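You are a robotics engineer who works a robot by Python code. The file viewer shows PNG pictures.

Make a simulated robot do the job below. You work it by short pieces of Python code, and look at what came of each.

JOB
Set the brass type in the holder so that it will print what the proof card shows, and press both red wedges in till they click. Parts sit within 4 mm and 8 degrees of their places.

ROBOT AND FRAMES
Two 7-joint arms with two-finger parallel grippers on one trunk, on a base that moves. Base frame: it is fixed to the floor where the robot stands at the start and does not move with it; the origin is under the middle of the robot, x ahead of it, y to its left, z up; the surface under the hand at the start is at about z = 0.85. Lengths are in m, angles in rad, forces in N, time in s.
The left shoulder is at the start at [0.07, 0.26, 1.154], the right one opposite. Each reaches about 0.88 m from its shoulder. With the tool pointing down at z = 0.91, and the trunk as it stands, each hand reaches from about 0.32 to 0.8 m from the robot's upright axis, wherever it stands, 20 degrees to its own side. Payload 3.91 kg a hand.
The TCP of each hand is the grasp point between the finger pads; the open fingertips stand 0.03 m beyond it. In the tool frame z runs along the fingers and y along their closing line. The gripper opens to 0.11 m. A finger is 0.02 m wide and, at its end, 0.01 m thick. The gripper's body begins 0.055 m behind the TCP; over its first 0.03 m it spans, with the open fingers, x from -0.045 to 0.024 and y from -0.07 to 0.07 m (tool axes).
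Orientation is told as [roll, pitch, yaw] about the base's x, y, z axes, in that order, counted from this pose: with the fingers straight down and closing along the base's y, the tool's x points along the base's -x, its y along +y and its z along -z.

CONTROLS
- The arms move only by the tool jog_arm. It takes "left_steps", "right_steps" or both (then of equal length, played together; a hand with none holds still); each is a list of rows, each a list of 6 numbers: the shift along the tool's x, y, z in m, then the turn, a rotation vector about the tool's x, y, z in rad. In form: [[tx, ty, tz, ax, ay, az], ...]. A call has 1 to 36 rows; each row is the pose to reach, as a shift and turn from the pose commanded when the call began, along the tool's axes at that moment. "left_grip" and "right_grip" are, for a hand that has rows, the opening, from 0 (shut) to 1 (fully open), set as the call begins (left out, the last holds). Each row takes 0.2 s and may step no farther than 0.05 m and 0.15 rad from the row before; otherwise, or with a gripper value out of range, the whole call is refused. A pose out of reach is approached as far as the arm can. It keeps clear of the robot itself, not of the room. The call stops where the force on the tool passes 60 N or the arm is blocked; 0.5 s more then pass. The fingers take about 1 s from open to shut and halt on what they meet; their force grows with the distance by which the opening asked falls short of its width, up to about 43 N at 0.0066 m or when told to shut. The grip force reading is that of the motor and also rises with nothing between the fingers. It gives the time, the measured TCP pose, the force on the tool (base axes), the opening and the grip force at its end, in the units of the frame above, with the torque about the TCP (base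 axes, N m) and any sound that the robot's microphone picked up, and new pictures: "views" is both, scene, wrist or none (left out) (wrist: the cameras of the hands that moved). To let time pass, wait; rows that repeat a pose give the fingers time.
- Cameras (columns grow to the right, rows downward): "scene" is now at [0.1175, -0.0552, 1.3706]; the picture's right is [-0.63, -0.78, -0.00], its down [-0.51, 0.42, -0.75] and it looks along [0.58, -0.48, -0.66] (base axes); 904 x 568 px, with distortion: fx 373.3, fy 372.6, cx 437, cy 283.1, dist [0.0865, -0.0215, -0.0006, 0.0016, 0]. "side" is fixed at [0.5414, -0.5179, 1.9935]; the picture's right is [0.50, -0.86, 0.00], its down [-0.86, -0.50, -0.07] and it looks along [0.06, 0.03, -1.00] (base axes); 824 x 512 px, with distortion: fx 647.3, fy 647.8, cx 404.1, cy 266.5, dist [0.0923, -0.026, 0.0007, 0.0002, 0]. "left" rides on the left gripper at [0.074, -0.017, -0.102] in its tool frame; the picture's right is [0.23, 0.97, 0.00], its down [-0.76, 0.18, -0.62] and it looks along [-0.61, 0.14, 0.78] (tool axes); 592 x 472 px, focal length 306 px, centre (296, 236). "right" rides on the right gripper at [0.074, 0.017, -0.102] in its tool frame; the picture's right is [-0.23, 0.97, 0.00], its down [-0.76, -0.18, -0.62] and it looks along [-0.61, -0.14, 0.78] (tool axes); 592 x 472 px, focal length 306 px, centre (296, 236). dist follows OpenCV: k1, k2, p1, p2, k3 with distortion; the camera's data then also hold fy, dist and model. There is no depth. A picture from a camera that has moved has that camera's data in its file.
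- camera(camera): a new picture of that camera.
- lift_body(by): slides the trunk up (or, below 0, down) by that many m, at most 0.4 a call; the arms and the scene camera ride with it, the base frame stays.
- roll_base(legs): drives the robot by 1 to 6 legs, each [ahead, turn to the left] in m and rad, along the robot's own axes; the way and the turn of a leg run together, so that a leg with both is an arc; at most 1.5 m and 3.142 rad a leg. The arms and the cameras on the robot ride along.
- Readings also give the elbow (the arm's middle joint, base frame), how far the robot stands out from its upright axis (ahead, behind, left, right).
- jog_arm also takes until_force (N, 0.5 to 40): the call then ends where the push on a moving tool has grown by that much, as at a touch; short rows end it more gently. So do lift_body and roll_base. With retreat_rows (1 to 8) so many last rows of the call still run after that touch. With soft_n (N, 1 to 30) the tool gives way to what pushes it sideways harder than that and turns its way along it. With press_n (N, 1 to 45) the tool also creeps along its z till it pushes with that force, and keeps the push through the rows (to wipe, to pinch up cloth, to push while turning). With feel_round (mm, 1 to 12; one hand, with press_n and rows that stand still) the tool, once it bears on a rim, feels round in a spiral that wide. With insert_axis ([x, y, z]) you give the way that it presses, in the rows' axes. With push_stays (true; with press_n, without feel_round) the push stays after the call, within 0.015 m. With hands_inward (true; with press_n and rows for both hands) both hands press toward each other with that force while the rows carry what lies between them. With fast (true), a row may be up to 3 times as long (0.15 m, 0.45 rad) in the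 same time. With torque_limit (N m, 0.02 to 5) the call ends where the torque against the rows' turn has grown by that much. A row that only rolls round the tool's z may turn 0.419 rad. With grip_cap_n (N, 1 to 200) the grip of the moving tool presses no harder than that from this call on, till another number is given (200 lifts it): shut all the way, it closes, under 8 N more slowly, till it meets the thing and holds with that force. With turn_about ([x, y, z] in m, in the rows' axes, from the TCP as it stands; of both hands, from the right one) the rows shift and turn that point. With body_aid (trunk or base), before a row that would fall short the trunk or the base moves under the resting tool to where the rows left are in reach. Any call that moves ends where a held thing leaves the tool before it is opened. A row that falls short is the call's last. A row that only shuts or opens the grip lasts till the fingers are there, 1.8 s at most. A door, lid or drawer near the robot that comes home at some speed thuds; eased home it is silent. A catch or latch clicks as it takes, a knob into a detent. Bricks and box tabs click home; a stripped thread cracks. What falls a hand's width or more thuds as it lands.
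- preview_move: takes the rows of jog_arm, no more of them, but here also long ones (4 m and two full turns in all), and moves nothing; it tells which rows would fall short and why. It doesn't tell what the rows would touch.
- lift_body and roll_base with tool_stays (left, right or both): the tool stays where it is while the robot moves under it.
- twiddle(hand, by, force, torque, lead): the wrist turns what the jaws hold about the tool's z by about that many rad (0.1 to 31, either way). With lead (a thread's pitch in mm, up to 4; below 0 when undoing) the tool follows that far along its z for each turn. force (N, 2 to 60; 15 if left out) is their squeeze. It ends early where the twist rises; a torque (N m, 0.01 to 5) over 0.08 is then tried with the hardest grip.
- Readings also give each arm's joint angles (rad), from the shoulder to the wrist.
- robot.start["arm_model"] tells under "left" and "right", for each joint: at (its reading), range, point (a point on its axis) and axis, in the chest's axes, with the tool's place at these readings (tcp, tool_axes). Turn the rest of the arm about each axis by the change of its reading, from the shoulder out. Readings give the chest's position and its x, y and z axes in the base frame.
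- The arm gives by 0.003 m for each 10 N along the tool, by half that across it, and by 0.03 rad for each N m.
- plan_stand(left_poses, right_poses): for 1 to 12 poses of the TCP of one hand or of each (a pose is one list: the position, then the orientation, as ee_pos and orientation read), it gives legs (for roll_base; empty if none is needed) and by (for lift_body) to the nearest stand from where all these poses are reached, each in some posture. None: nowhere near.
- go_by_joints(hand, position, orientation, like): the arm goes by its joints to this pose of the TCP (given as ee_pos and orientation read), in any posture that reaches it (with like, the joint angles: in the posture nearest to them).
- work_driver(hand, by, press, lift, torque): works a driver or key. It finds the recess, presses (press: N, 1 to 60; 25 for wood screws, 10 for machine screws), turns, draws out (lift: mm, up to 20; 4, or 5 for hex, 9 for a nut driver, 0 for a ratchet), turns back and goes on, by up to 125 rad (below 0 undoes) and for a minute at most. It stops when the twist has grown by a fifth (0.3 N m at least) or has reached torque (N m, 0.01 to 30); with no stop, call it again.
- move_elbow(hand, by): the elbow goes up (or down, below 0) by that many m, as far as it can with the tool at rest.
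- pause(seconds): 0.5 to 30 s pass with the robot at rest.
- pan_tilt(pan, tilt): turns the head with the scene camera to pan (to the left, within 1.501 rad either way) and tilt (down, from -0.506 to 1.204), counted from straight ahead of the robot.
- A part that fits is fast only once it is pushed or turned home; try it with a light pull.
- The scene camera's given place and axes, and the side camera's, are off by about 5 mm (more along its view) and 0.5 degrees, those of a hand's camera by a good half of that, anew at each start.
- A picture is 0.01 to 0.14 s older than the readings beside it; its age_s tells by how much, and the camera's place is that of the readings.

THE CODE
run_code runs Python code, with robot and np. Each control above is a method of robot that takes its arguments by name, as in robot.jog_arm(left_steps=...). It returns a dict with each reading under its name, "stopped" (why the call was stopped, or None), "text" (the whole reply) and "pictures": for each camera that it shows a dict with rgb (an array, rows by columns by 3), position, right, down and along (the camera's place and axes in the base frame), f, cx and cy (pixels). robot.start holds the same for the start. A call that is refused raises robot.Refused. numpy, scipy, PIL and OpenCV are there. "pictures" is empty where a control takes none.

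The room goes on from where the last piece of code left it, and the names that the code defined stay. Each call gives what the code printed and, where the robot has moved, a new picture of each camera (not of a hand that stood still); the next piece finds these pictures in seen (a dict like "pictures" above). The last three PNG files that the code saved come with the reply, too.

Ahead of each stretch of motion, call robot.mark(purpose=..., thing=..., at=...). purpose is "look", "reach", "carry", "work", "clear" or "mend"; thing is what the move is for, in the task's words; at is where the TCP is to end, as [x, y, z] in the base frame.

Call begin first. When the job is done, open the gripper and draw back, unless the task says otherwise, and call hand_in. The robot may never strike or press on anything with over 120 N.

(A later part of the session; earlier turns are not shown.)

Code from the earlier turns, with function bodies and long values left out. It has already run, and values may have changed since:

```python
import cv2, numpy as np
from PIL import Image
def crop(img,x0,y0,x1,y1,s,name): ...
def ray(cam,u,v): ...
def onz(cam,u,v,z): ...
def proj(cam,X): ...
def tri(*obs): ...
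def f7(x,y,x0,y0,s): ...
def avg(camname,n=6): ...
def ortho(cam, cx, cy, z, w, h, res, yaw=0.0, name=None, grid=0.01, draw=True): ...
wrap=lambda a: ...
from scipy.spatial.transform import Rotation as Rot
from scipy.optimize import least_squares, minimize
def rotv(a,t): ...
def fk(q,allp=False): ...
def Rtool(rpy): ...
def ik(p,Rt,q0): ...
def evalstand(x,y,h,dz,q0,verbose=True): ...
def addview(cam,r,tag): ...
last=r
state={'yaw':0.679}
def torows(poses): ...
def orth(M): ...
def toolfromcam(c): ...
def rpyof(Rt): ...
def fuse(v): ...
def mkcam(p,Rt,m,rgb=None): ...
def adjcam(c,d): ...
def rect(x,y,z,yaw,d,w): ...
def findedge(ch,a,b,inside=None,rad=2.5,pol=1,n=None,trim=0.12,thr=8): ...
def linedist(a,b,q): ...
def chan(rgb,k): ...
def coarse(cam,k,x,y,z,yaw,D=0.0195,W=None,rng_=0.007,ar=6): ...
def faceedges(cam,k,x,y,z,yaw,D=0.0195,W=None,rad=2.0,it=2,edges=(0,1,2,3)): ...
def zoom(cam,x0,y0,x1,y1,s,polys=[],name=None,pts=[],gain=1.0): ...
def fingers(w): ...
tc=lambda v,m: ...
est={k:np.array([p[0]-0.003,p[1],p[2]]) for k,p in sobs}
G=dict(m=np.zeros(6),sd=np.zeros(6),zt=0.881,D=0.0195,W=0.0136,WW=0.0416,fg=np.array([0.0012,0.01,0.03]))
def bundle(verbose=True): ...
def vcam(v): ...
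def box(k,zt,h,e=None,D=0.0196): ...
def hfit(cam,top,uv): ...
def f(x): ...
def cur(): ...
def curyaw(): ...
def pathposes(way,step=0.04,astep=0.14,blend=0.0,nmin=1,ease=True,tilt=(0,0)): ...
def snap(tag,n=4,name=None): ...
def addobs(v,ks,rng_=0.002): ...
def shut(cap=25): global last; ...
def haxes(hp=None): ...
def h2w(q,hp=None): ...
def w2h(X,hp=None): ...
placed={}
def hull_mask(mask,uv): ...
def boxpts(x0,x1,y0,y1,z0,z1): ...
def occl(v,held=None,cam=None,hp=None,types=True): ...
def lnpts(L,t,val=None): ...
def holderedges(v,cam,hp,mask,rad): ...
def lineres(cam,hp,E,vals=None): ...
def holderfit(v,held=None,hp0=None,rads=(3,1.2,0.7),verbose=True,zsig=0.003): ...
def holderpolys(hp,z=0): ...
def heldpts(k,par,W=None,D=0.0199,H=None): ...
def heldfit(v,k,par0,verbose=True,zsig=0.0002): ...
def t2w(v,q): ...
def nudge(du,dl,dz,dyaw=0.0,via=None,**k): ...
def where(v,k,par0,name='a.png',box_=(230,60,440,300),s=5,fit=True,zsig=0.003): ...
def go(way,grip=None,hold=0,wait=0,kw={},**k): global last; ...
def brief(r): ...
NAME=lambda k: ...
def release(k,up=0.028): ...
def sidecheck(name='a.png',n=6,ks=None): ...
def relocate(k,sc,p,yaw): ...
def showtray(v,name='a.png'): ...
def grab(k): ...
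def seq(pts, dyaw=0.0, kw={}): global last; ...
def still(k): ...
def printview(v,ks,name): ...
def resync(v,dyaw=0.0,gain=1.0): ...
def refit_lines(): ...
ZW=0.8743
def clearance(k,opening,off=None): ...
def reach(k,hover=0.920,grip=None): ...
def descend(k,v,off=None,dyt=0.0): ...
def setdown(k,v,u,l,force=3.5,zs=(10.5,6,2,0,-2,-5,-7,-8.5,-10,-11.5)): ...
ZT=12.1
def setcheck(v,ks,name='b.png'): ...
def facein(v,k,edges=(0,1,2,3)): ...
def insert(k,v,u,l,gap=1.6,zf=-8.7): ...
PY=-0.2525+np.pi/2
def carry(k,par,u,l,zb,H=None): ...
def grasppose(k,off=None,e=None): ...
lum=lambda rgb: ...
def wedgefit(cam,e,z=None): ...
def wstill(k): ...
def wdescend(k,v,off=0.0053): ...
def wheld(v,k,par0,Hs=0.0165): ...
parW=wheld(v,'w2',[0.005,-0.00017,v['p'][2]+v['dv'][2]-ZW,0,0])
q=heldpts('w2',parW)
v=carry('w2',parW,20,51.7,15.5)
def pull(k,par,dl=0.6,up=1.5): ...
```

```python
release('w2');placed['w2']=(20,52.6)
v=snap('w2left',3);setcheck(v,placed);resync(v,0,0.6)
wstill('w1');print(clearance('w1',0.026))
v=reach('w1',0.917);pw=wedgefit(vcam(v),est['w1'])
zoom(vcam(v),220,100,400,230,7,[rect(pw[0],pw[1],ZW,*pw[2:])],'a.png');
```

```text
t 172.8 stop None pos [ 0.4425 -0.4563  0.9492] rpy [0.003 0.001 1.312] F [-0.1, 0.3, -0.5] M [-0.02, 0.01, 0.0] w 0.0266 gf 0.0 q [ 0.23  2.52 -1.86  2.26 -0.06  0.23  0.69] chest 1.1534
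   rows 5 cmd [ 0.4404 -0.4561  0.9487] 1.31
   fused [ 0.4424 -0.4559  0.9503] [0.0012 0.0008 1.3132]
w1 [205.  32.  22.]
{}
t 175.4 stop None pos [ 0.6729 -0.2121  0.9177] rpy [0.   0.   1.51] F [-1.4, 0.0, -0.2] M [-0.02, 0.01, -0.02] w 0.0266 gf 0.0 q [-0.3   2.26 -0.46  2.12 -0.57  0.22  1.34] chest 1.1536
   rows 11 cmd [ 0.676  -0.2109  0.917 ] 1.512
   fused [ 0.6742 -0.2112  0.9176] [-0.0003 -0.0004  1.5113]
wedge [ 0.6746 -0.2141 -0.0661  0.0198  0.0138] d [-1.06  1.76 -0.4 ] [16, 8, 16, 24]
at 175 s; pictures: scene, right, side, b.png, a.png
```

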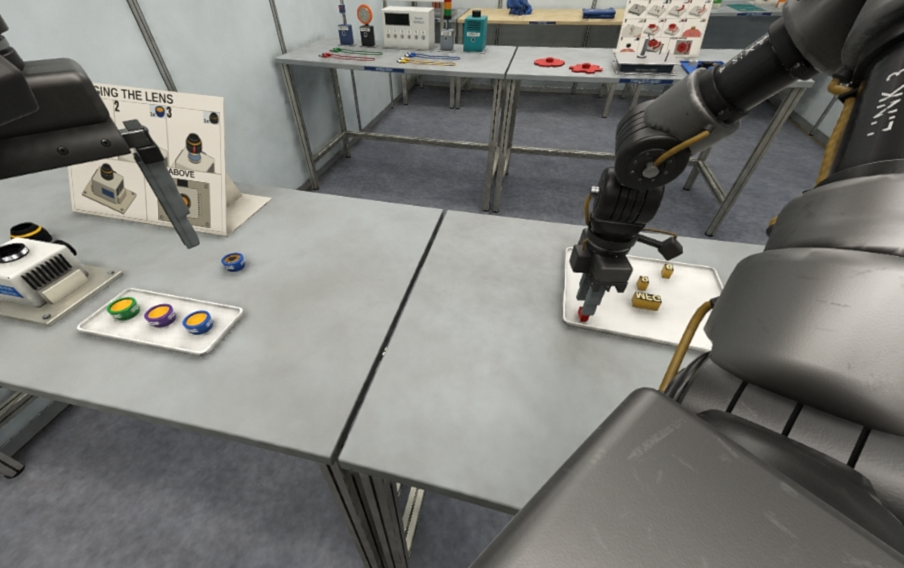

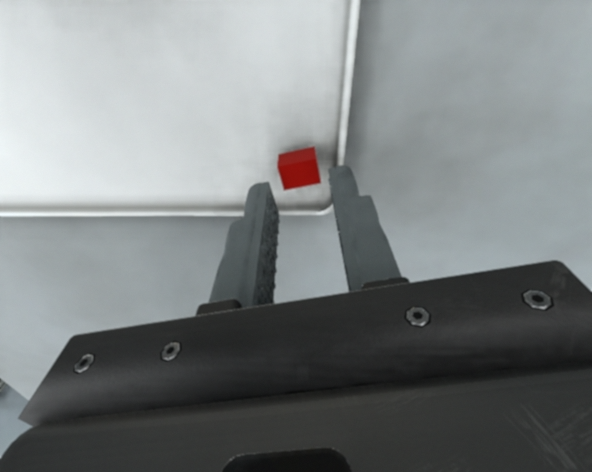

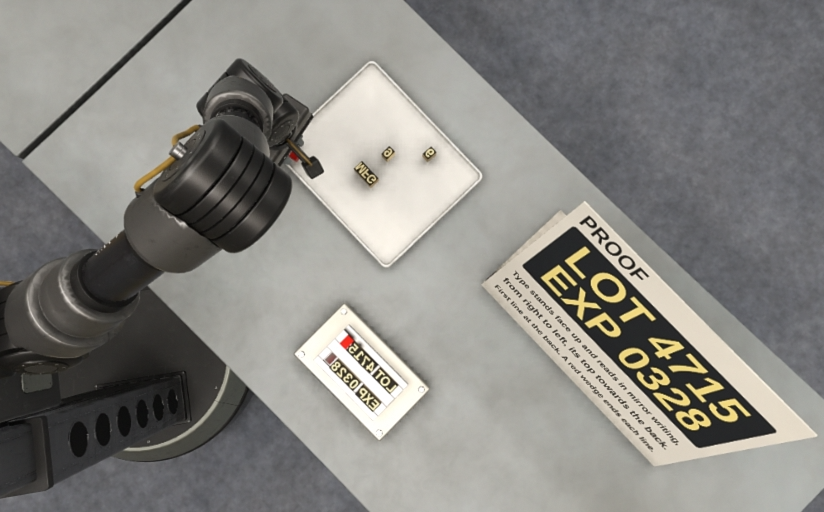

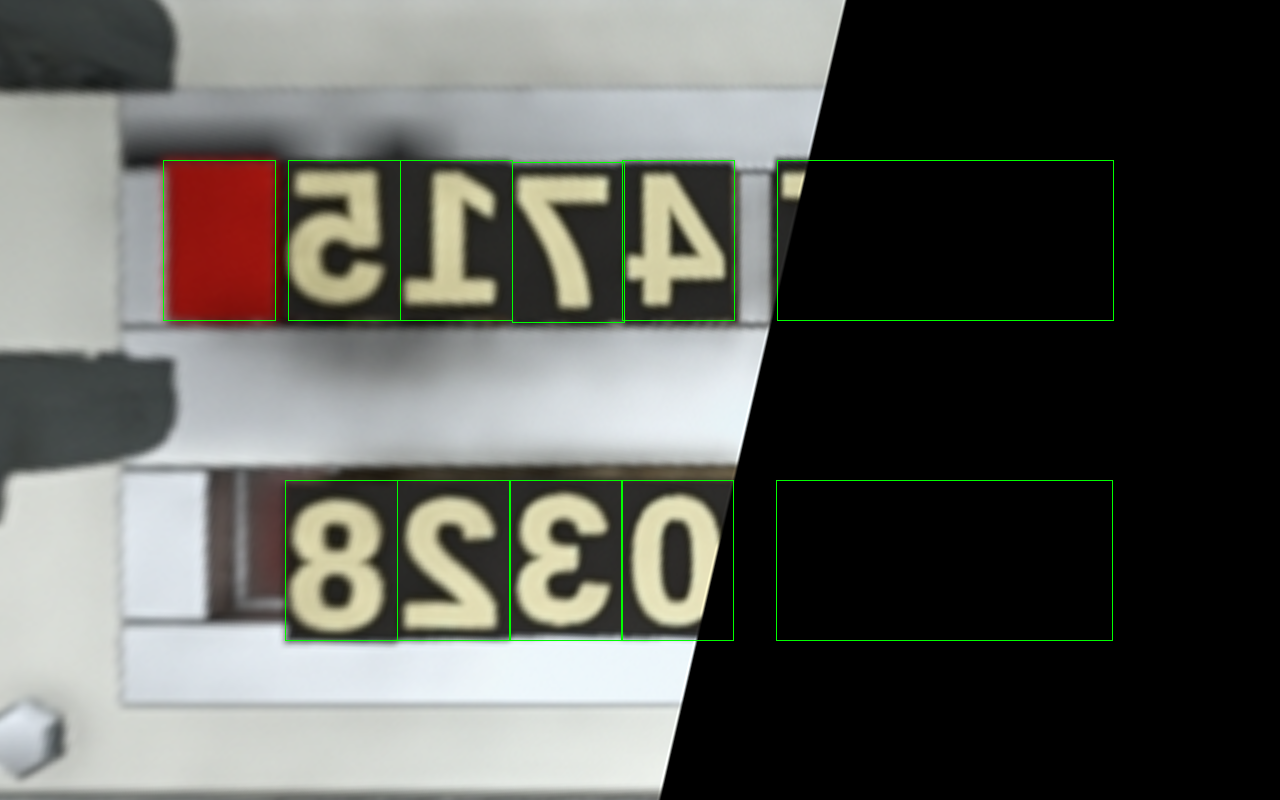

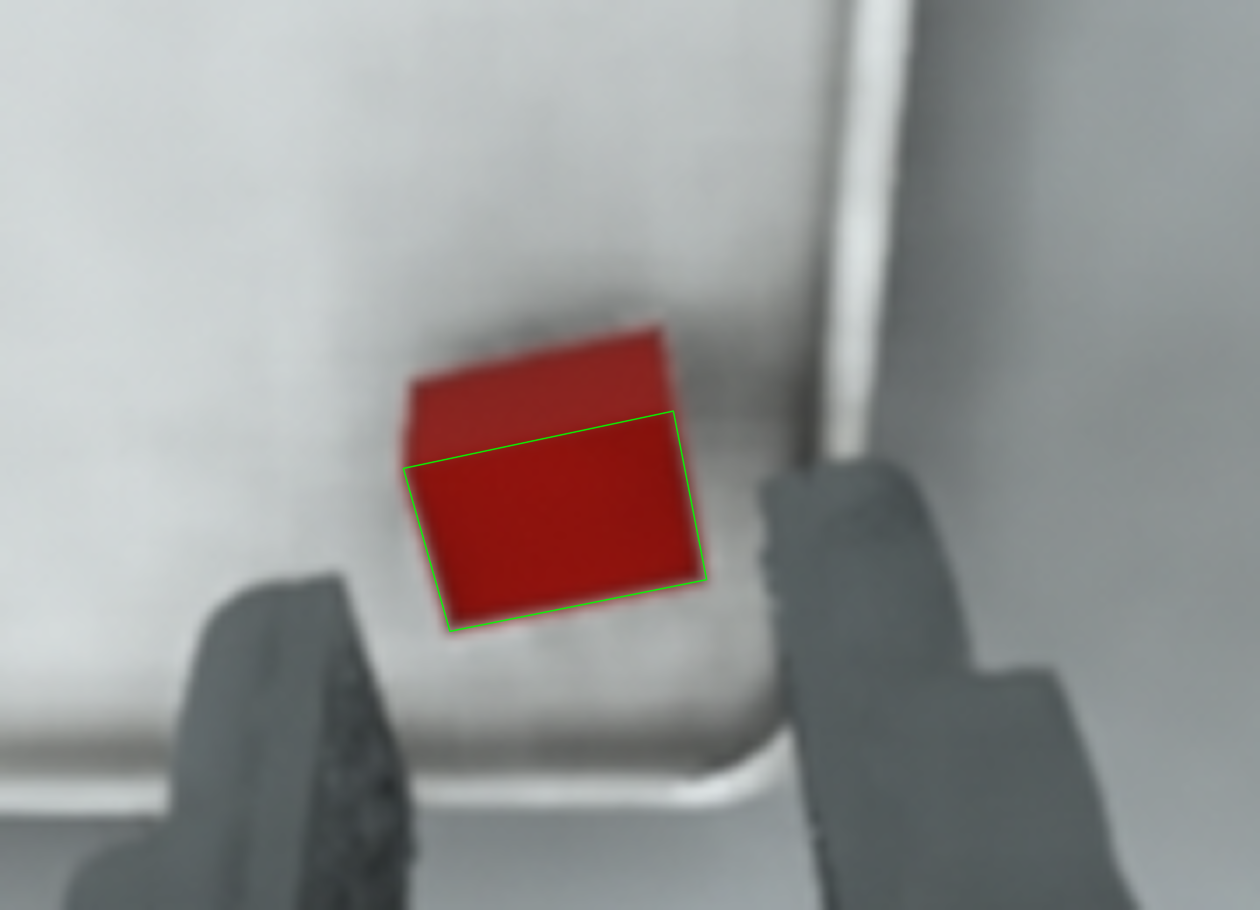

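```python
wdescend('w1',v,0.0056);shut(200);v=snap('w1grip');assert 0.016<last['right_grip_width']<0.0205
parW=wheld(v,'w1',[0.005,-0.00017,v['p'][2]-ZW,0,0])
q=heldpts('w1',parW);zoom(tc(v,G['m']),250,130,360,230,9,[q[:4],q[4:]],'b.png',gain=1.2)
assert parW[0]>0.0035 and parW[2]>0.0203
v=carry('w1',parW,-20,52.2,15.5)
par,c,ye=where(v,'w1',parW,box_=(130,0,400,260),s=4.5,fit=False,zsig=0.001);facein(v,'8',(0,2,3));facein(v,'4',(0,1,2))
```

```text
wedge [ 0.6746 -0.2141 -0.0661  0.0198  0.0138] d [-1.06  1.76 -0.4 ] [16, 8, 16, 24]
correction [  0.8   2.7 -21.8] -0.007
t 176.7 stop None pos [ 0.6776 -0.2087  0.8953] rpy [ 0.    -0.002  1.51 ] F [-0.1, -0.1, 0.2] M [-0.04, -0.02, 0.0] w 0.0266 gf 0.0 q [-0.37  2.24 -0.43  2.1  -0.55  0.18  1.35] chest 1.153
   rows 4 cmd [ 0.675  -0.2085  0.8958] 1.505
t 177.5 stop None pos [ 0.6776 -0.2086  0.8951] rpy [-0.001  0.     1.503] F [0.2, -0.8, 0.2] M [-0.01, 0.01, -0.01] w 0.0187 gf 43.2 q [-0.37  2.24 -0.43  2.1  -0.55  0.18  1.35] chest 1.1529
   EXTRA {'right_mean force': [-0.05, -0.27, -0.17]}
   fused [ 0.677  -0.2085  0.8944] [-0.0001 -0.0007  1.5033]
held w1 [ 6.87 -0.2  20.46 -0.11 -0.01 15.28] [(28, 0.06), (27, 0.02), (10, 0.18), (2, -0.33)]
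right hand would fall short: row 11, 12, 13, 14 (row 11: joint 2, 5 at its end (1 is at the shoulder); short by 0.003 m and 0.0 rad; another posture of the arm reaches the last pose; with body_aid the robot looks for a place from which the rows are in reach)
Traceback (most recent call last):
  File "code65", line 6, in <module>
    v=carry('w1',parW,-20,52.2,15.5)
  File "code57", line 9, in carry
    r=robot.preview_move(right_steps=torows(pathposes(way,blend=0.025)[0]+[(fin,Rt)]));print(r['text']);assert 'every row' in r['text']
                                                                                                               ^^^^^^^^^^^^^^^^^^^^^^^^
AssertionError
at 178 s; pictures: scene, right, side, b.png
```

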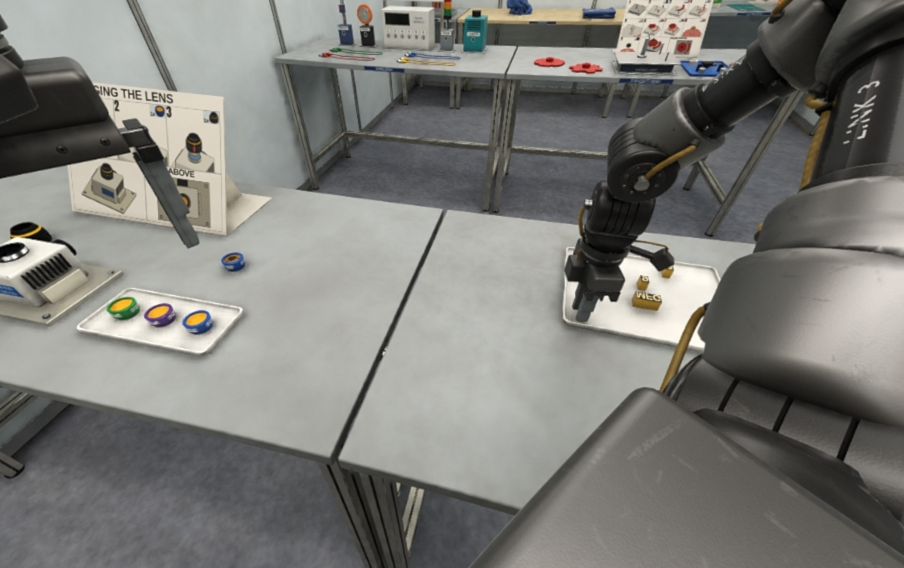

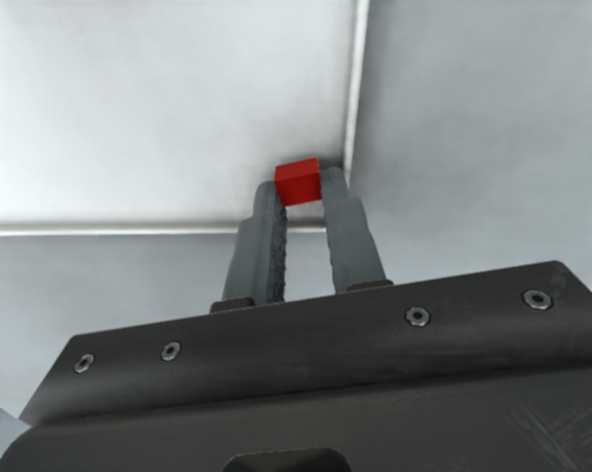

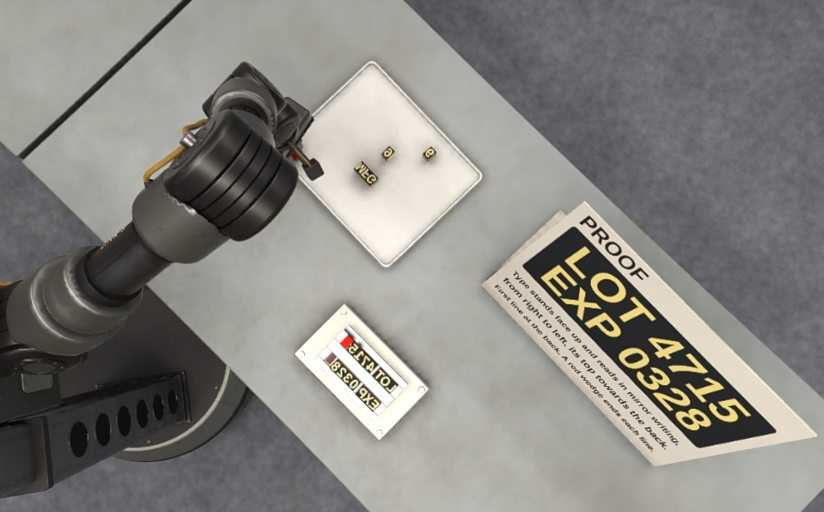

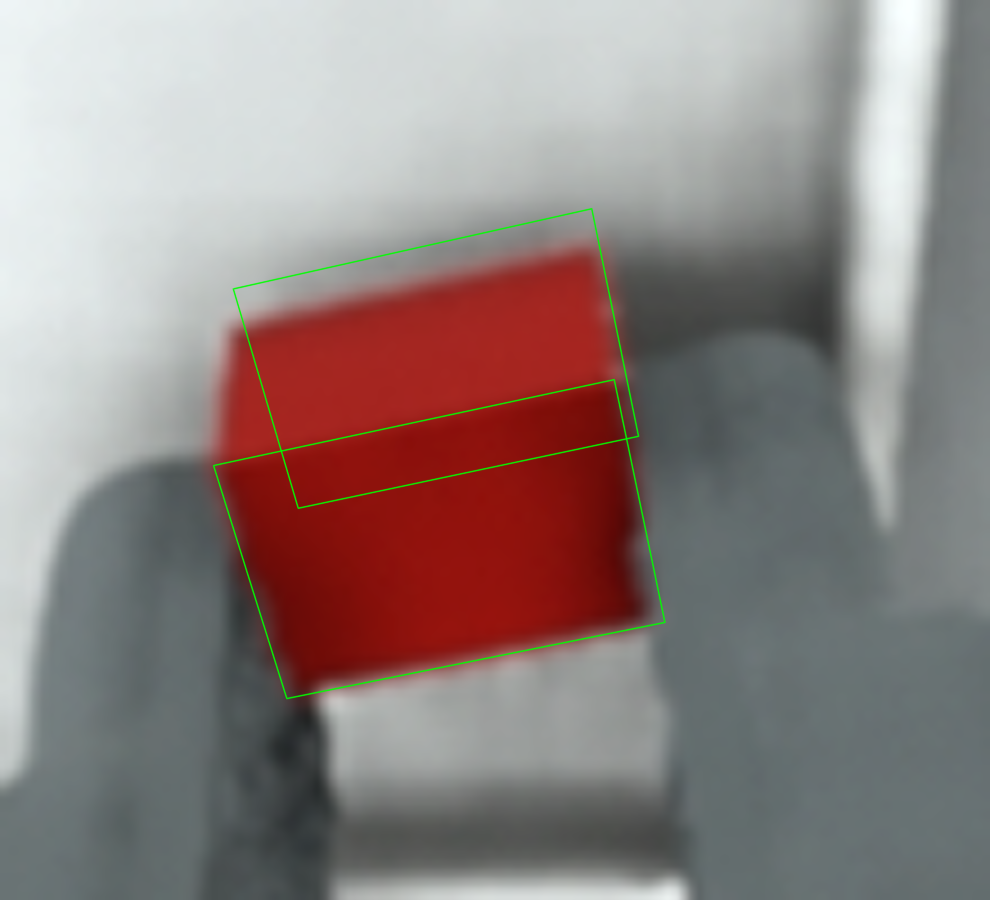

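```python
resync(v,0,0.7)
Rt=Rtool([0,0,PY]);off=Rt@heldpts('w1',parW)[4:].mean(0);t=h2w([-20,52.2,15.5])-off;fin=h2w([-20,52.2,-9.3])-off
p=state['p'];y0=curyaw();ways={}
for nm,m_ in [('a',[0.58,-0.36]),('b',[0.60,-0.40]),('c',[0.62,-0.44]),('d',[0.62,-0.48])]:
    m_=np.array([*m_,0.955]);a=p.copy();a[2]=0.925;a2=p+(m_-p)*0.2;a2[2]=0.952;b=t+(m_-t)*0.12;b[2]=0.957
    way=[(a,y0),(a2,y0),(m_,(y0+PY)/2),(b,PY),(t,PY)];ways[nm]=way
    r=robot.preview_move(right_steps=torows(pathposes(way,blend=0.08)[0]+[(fin,Rt),(fin+[0,0,0.03],Rt)]));print(nm,r['text'])
```

```text
a every row is in reach
b every row is in reach
c every row is in reach
d every row is in reach
at 178 s; pictures: scene, side
```

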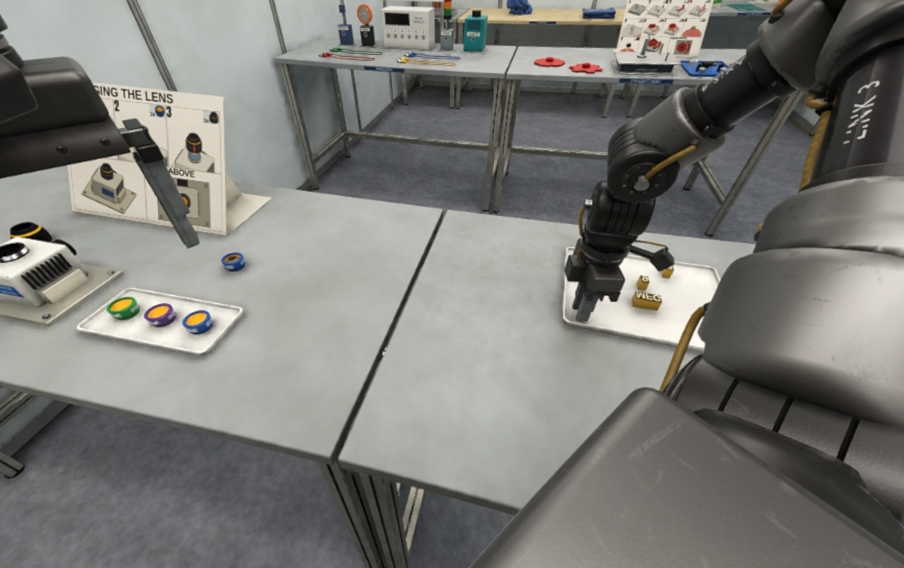

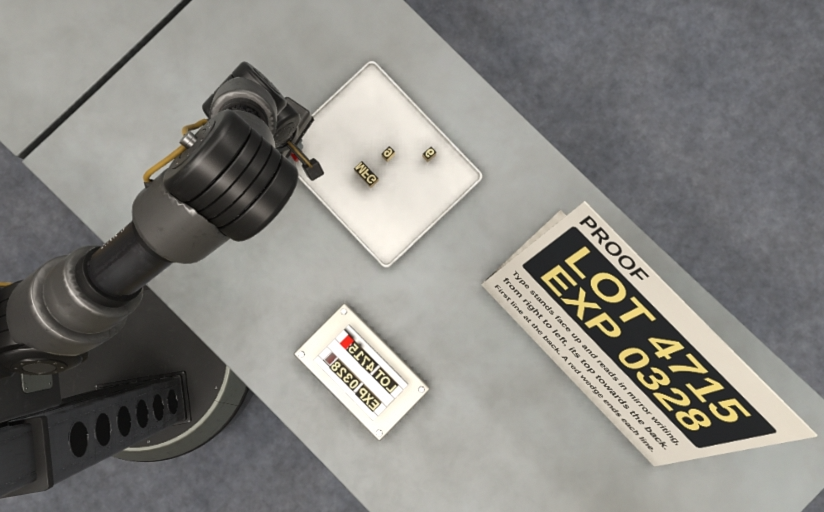

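```python
robot.mark(purpose='carry',thing='red wedge',at=[round(float(a),4) for a in fin])
go(ways['b'],blend=0.08);v=snap('w1over')
par,c,ye=where(v,'w1',parW,box_=(130,0,400,260),s=4.5,fit=False,zsig=0.001);facein(v,'8',(0,2,3));facein(v,'4',(0,1,2));facein(v,'0',(0,1,2))
```

```text
t 180.8 stop None pos [ 0.4033 -0.4458  0.9448] rpy [0.002 0.    1.32 ] F [0.7, -0.3, -1.3] M [-0.01, 0.02, 0.0] w 0.0187 gf 43.1 q [ 0.23  2.53 -1.98  2.34  0.01  0.16  0.6 ] chest 1.1525
   rows 14 cmd [ 0.4039 -0.4438  0.9432] 1.318
   fused [ 0.4046 -0.4448  0.9447] [ 0.0017 -0.0003  1.3198]
holder [ 0.4084 -0.506   0.8882 -0.255 ] d [-0.16  0.04  0.93  0.81]
   {'A': (22, 0.01), 'F': (16, -0.0)}
bottom centre u,l,z [-18.93  51.39  16.09] top [-18.9   51.38  36.09] yaw 0.006
  set 8 u,l [-20.58  37.47] yaw -0.7 D,W [20.3 13.8] left edge 44.37 [18, 0, 18, 6]
  set 4 u,l [20.22 -4.82] yaw -0.3 D,W [19.7 13.8] left edge 2.08 [26, 26, 26, 0]
  set 0 u,l [-20.35  -4.8 ] yaw 0.1 D,W [20.9 13.8] left edge 2.1 [27, 30, 27, 0]
at 181 s; pictures: scene, right, side, a.png
```

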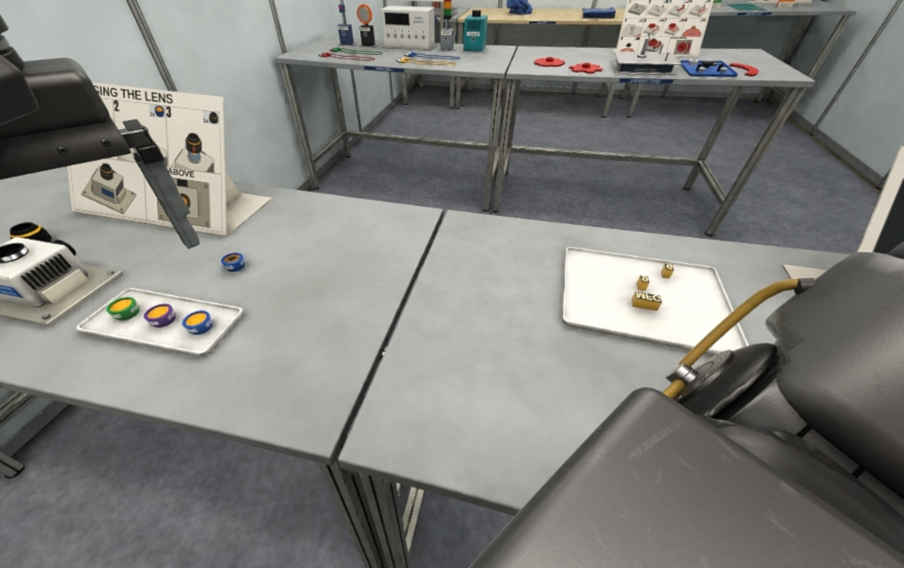

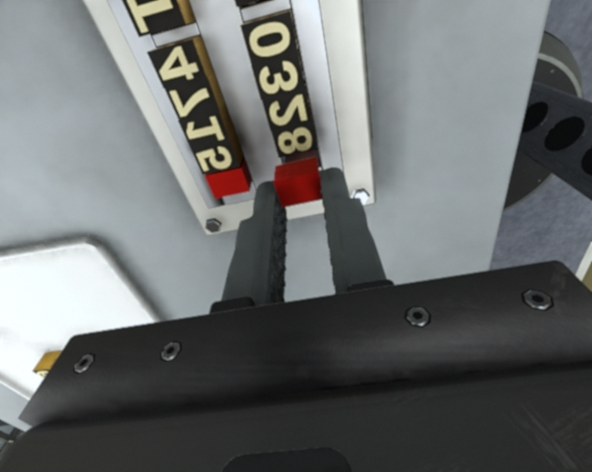

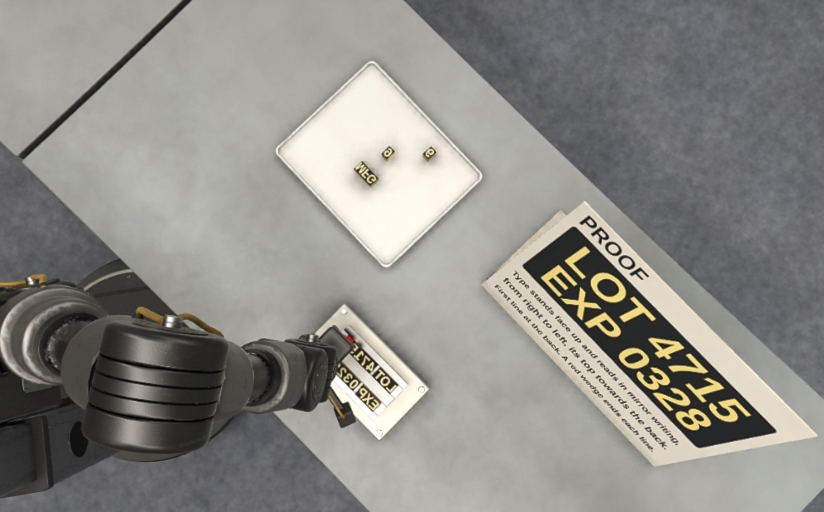

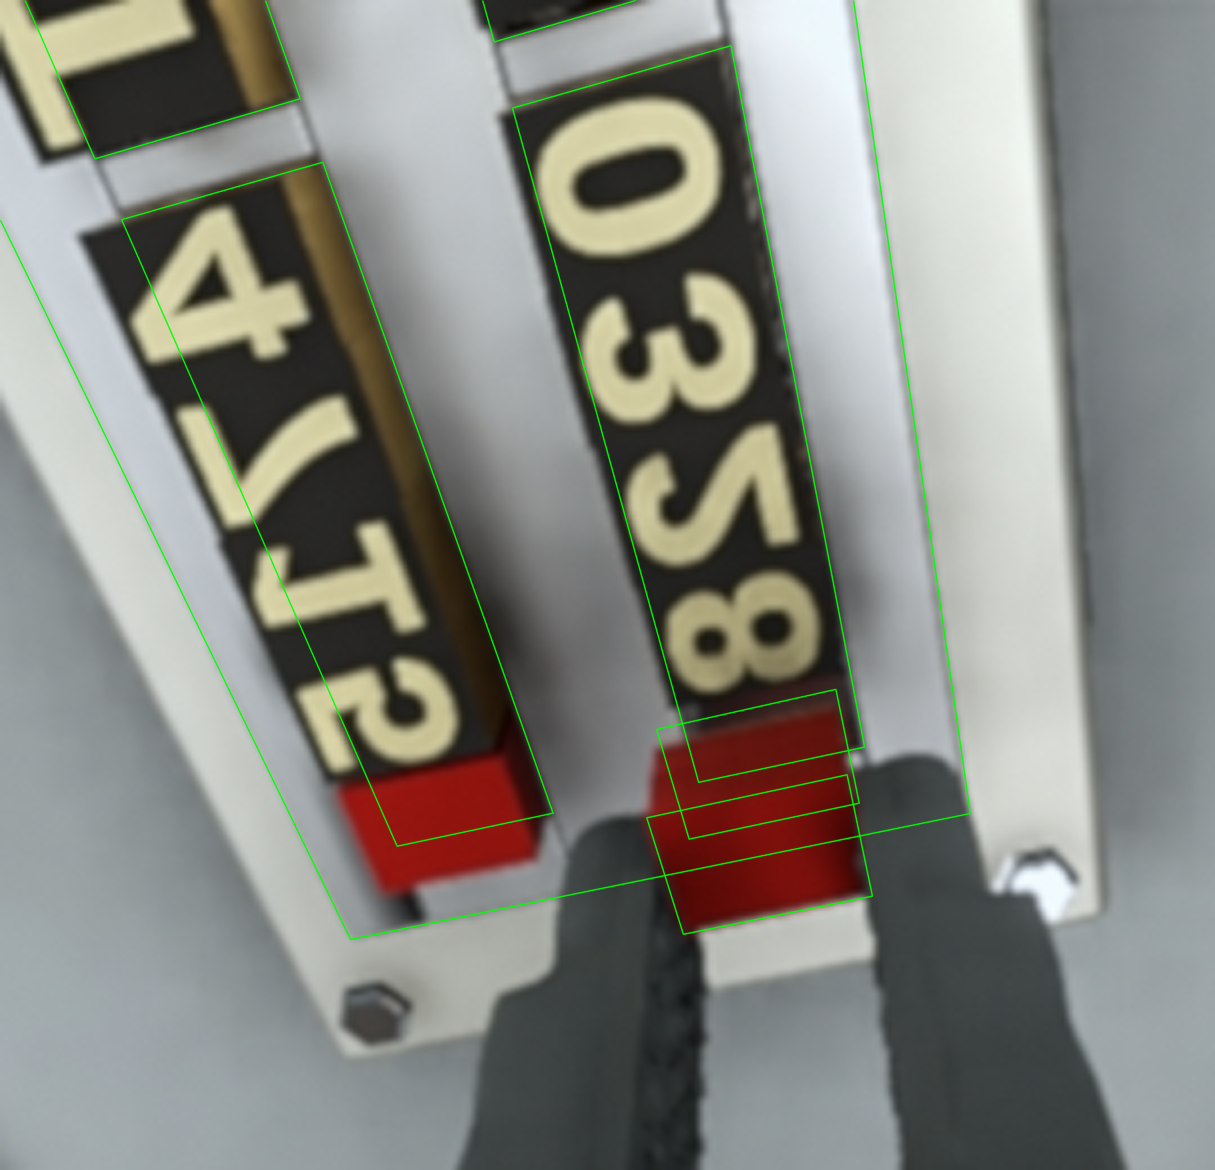

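```python
robot.mark(purpose='work',thing='red wedge',at=[round(float(a),4) for a in fin])
v2=setdown('w1',v,-20.25,52.2,force=5,zs=(12.5,10,7,3,0,-2,-4,-5.5,-7,-8.5,-10,-11.5,-12.5))
```

```text
t 184.1 stop stopped in row 14 (right hand): the force on the tool changed by as much as was asked; the commanded pose now lies on the row's line, as far along as the tool got pos [ 0.4024 -0.4439  0.9188] rpy [ 0.001 -0.002  1.32 ] F [1.0, -0.1, -2.1] M [0.01, -0.1, -0.01] w 0.0187 gf 42.9 q [ 0.15  2.42 -2.04  2.34  0.16  0.08  0.59] chest 1.1522
   EXTRA {'heard': 'snap'}
   fused [ 0.4038 -0.443   0.9189] [ 0.0012 -0.002   1.3201]
holder [ 0.4081 -0.506   0.8873 -0.2543] d [-0.45  0.05  0.11  1.57]
   {'A': (24, -0.0), 'F': (14, -0.0), 'L': (1, -0.0)}
bottom centre u,l,z [-19.79  53.12  -8.94] top [-19.76  53.07  11.06] yaw 0.0055
at 184 s; pictures: scene, right, side, a.png
```

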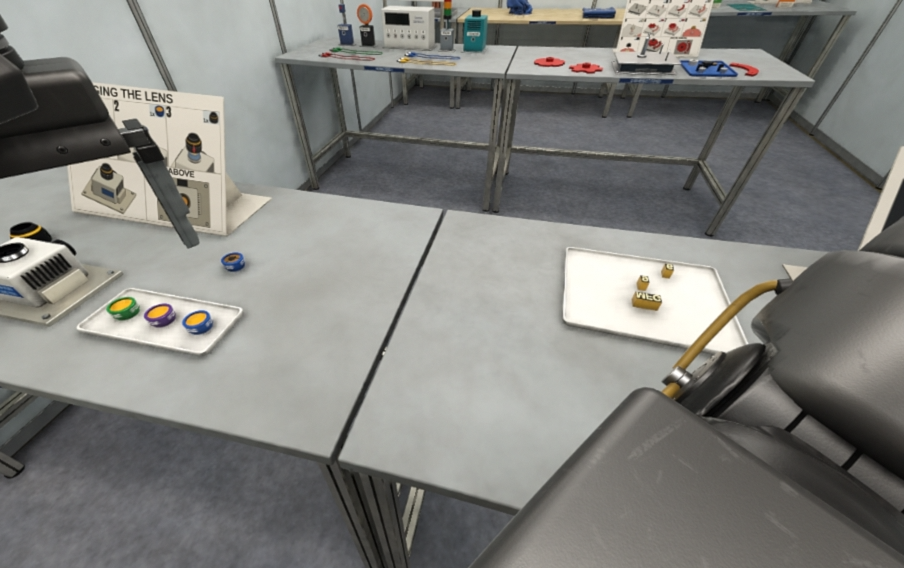

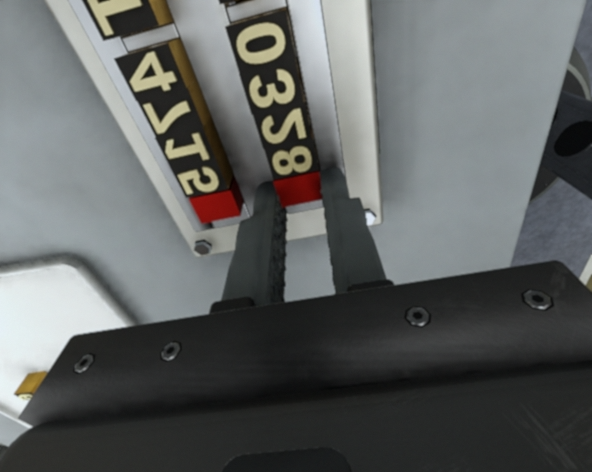

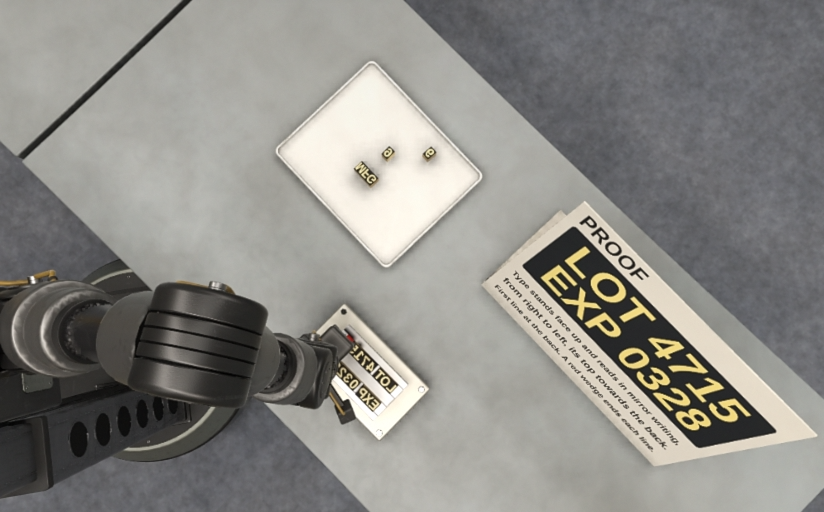

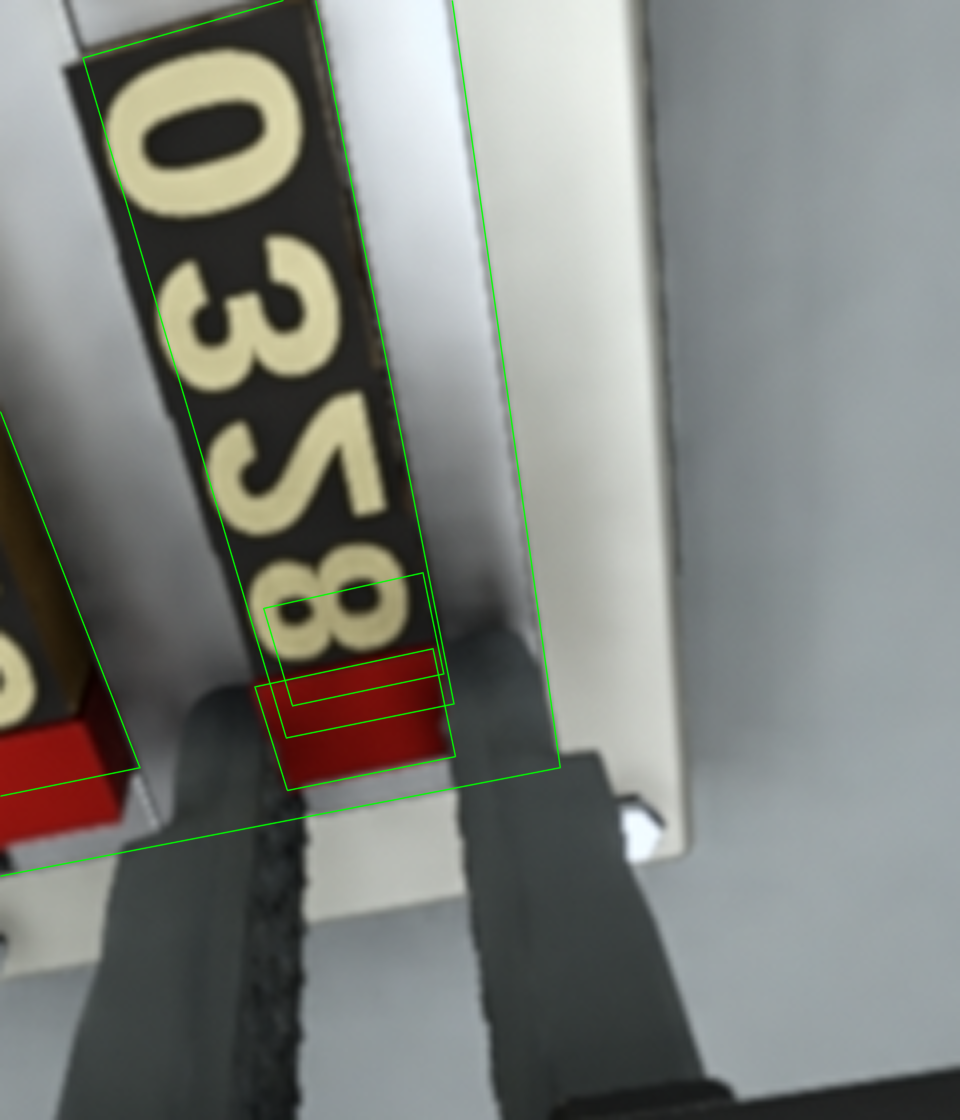

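```python
v3=pull('w1',parW,dl=0.0,up=1.3)
p=state['p'];y=curyaw()
for nm,e in [('a',[0.44,-0.52,1.05]),('b',[0.48,-0.50,1.05])]:
    way=[(p+[0,0,0.035],y),(np.array(e),y)];ways[nm]=way
    print(nm,robot.preview_move(right_steps=torows(pathposes(way,blend=0.012)[0]))['text'])
```

```text
t 185.2 stop None pos [ 0.4024 -0.4439  0.9188] rpy [ 0.001 -0.002  1.32 ] F [1.8, 0.5, -5.1] M [-0.01, -0.1, 0.02] w 0.0187 gf 42.6 q [ 0.15  2.42 -2.04  2.34  0.16  0.08  0.59] chest 1.1522
   EXTRA {'right_mean force': [1.52, 1.54, -5.08]}
   fused [ 0.4038 -0.443   0.9189] [ 0.0014 -0.0024  1.32  ]
holder [ 0.4081 -0.5059  0.8874 -0.2544] d [-0.45  0.11  0.13  1.45]
   {'A': (23, -0.0), 'F': (14, 0.0), 'L': (2, -0.0)}
bottom centre u,l,z [-19.78  53.06  -8.94] top [-19.76  53.01  11.06] yaw 0.0056
a every row is in reach
b every row is in reach
at 185 s; pictures: scene, side, a.png
```

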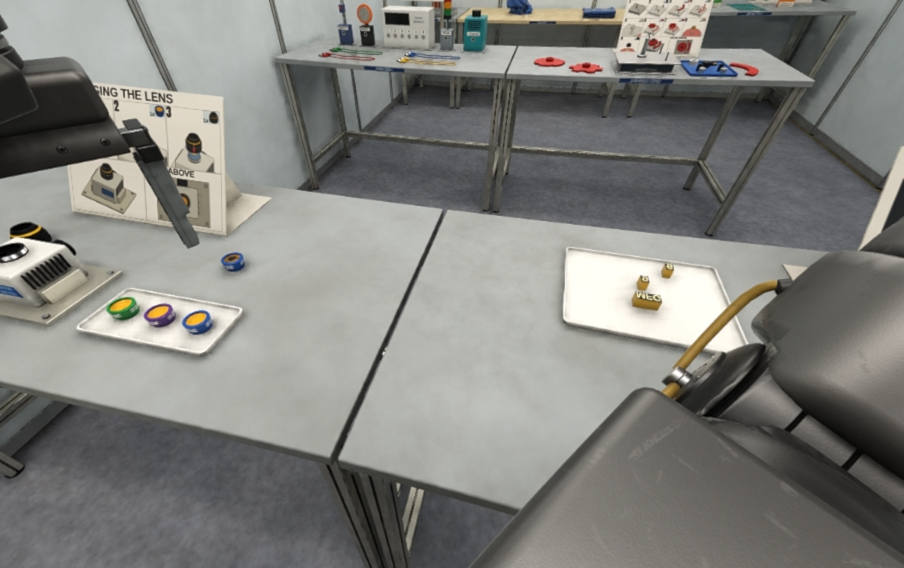

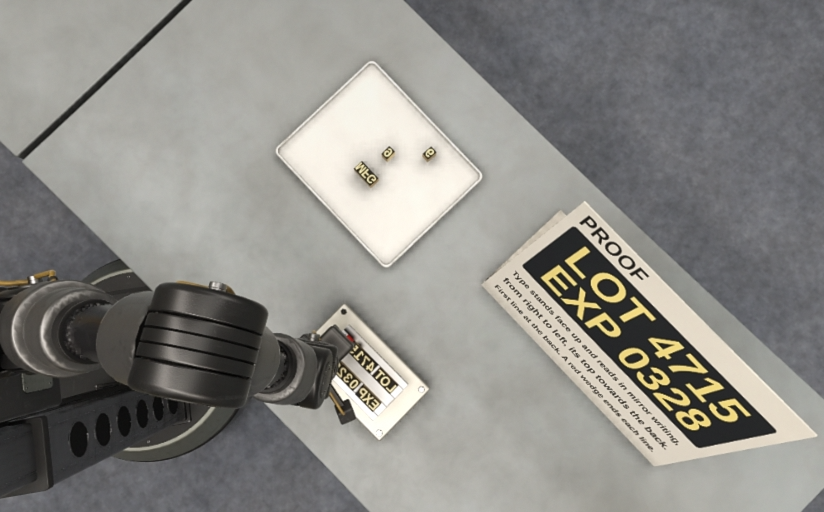

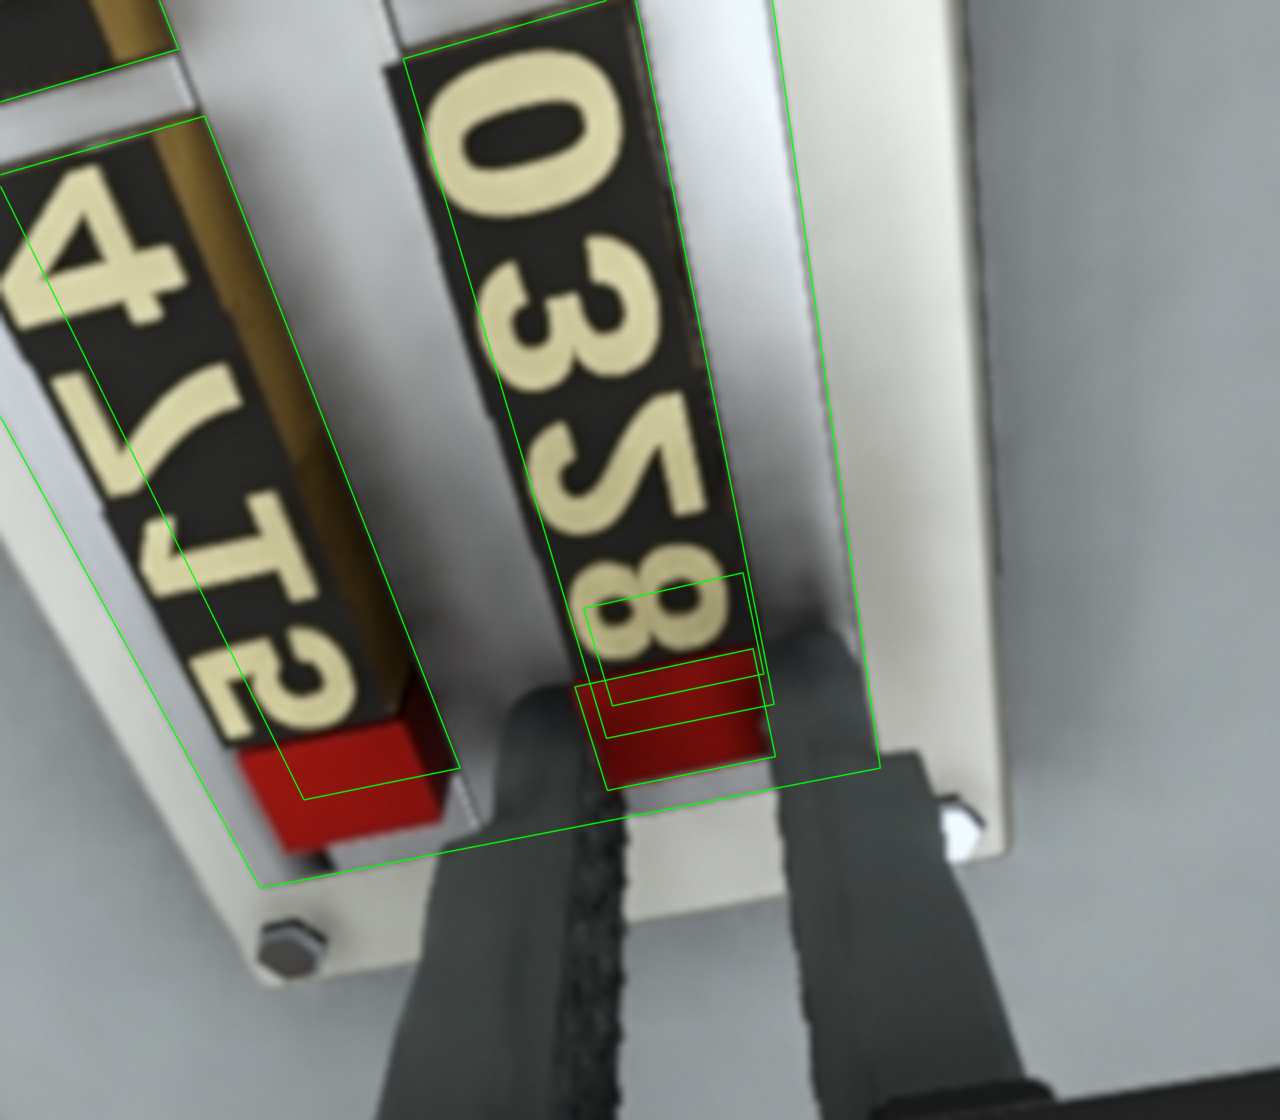

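```python
release('w1');placed['w1']=(-20,52.6)
robot.mark(purpose='clear',thing='type holder',at=[0.435,-0.53,1.05])
go([([0.435,-0.53,1.05],curyaw())],grip=0.11,step=0.048)
v=snap('final',6);hp=holderfit(v);cam=mkcam(v['p'],v['R'],G['m'],v['rgb'])
im=ortho(cam,*hp[:2],hp[2]+ZT*1e-3,0.17,0.10,0.0002,yaw=hp[3],grid=0)
Image.fromarray(np.vstack([im,im[:,::-1]])).save('a.png')
setcheck(v,placed,'b.png')
sc,out=sidecheck(None,4,['6','9','MFG'])
```

```text
t 187.9 stop None pos [ 0.4024 -0.4447  0.9484] rpy [ 0.002 -0.002  1.32 ] F [0.5, -0.5, -0.7] M [0.0, 0.01, -0.01] w 0.0269 gf 0.2 q [ 0.05  2.48 -2.05  2.34  0.24  0.17  0.59] chest 1.1525
   rows 5 cmd [ 0.4028 -0.4426  0.9474] 1.315
t 189.6 stop None pos [ 0.4349 -0.5299  1.0514] rpy [-0.004  0.     1.319] F [0.0, 0.5, 0.2] M [0.01, 0.01, -0.03] w 0.1102 gf 0.1 q [-0.13  2.52 -2.19  1.98  0.58  0.62  0.74] chest 1.1522
   rows 6 cmd [ 0.435 -0.53   1.05 ] 1.315
   fused [ 0.4353 -0.5297  1.0515] [-0.0047  0.0014  1.3184]
holder [ 0.4086 -0.5065  0.8884 -0.2528] d [ 0.03 -0.51  1.14  3.02]
   {'Bv': (1, -0.04), 'Cv': (1, 0.01), 'Dv': (1, 0.13), 'Ev': (1, 0.3), 'F': (15, -0.01), 'G': (13, -0.01)}
6 [ 0.7584 -0.355  -0.263   0.0213  0.0148] d [-0.1  0.3 -0.5] [5, 8, 5, 8] 0.18
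9 [ 0.7945 -0.4179 -0.3444  0.0208  0.0151] d [ 0.2  0.  -0.1] [5, 7, 5, 7] 0.18
MFG [ 0.7077 -0.3401  2.8518  0.0212  0.0438] d [ 0.   0.2 -0.1] [16, 8, 16, 8] 0.31
at 190 s; pictures: scene, right, side, a.png, b.png
```

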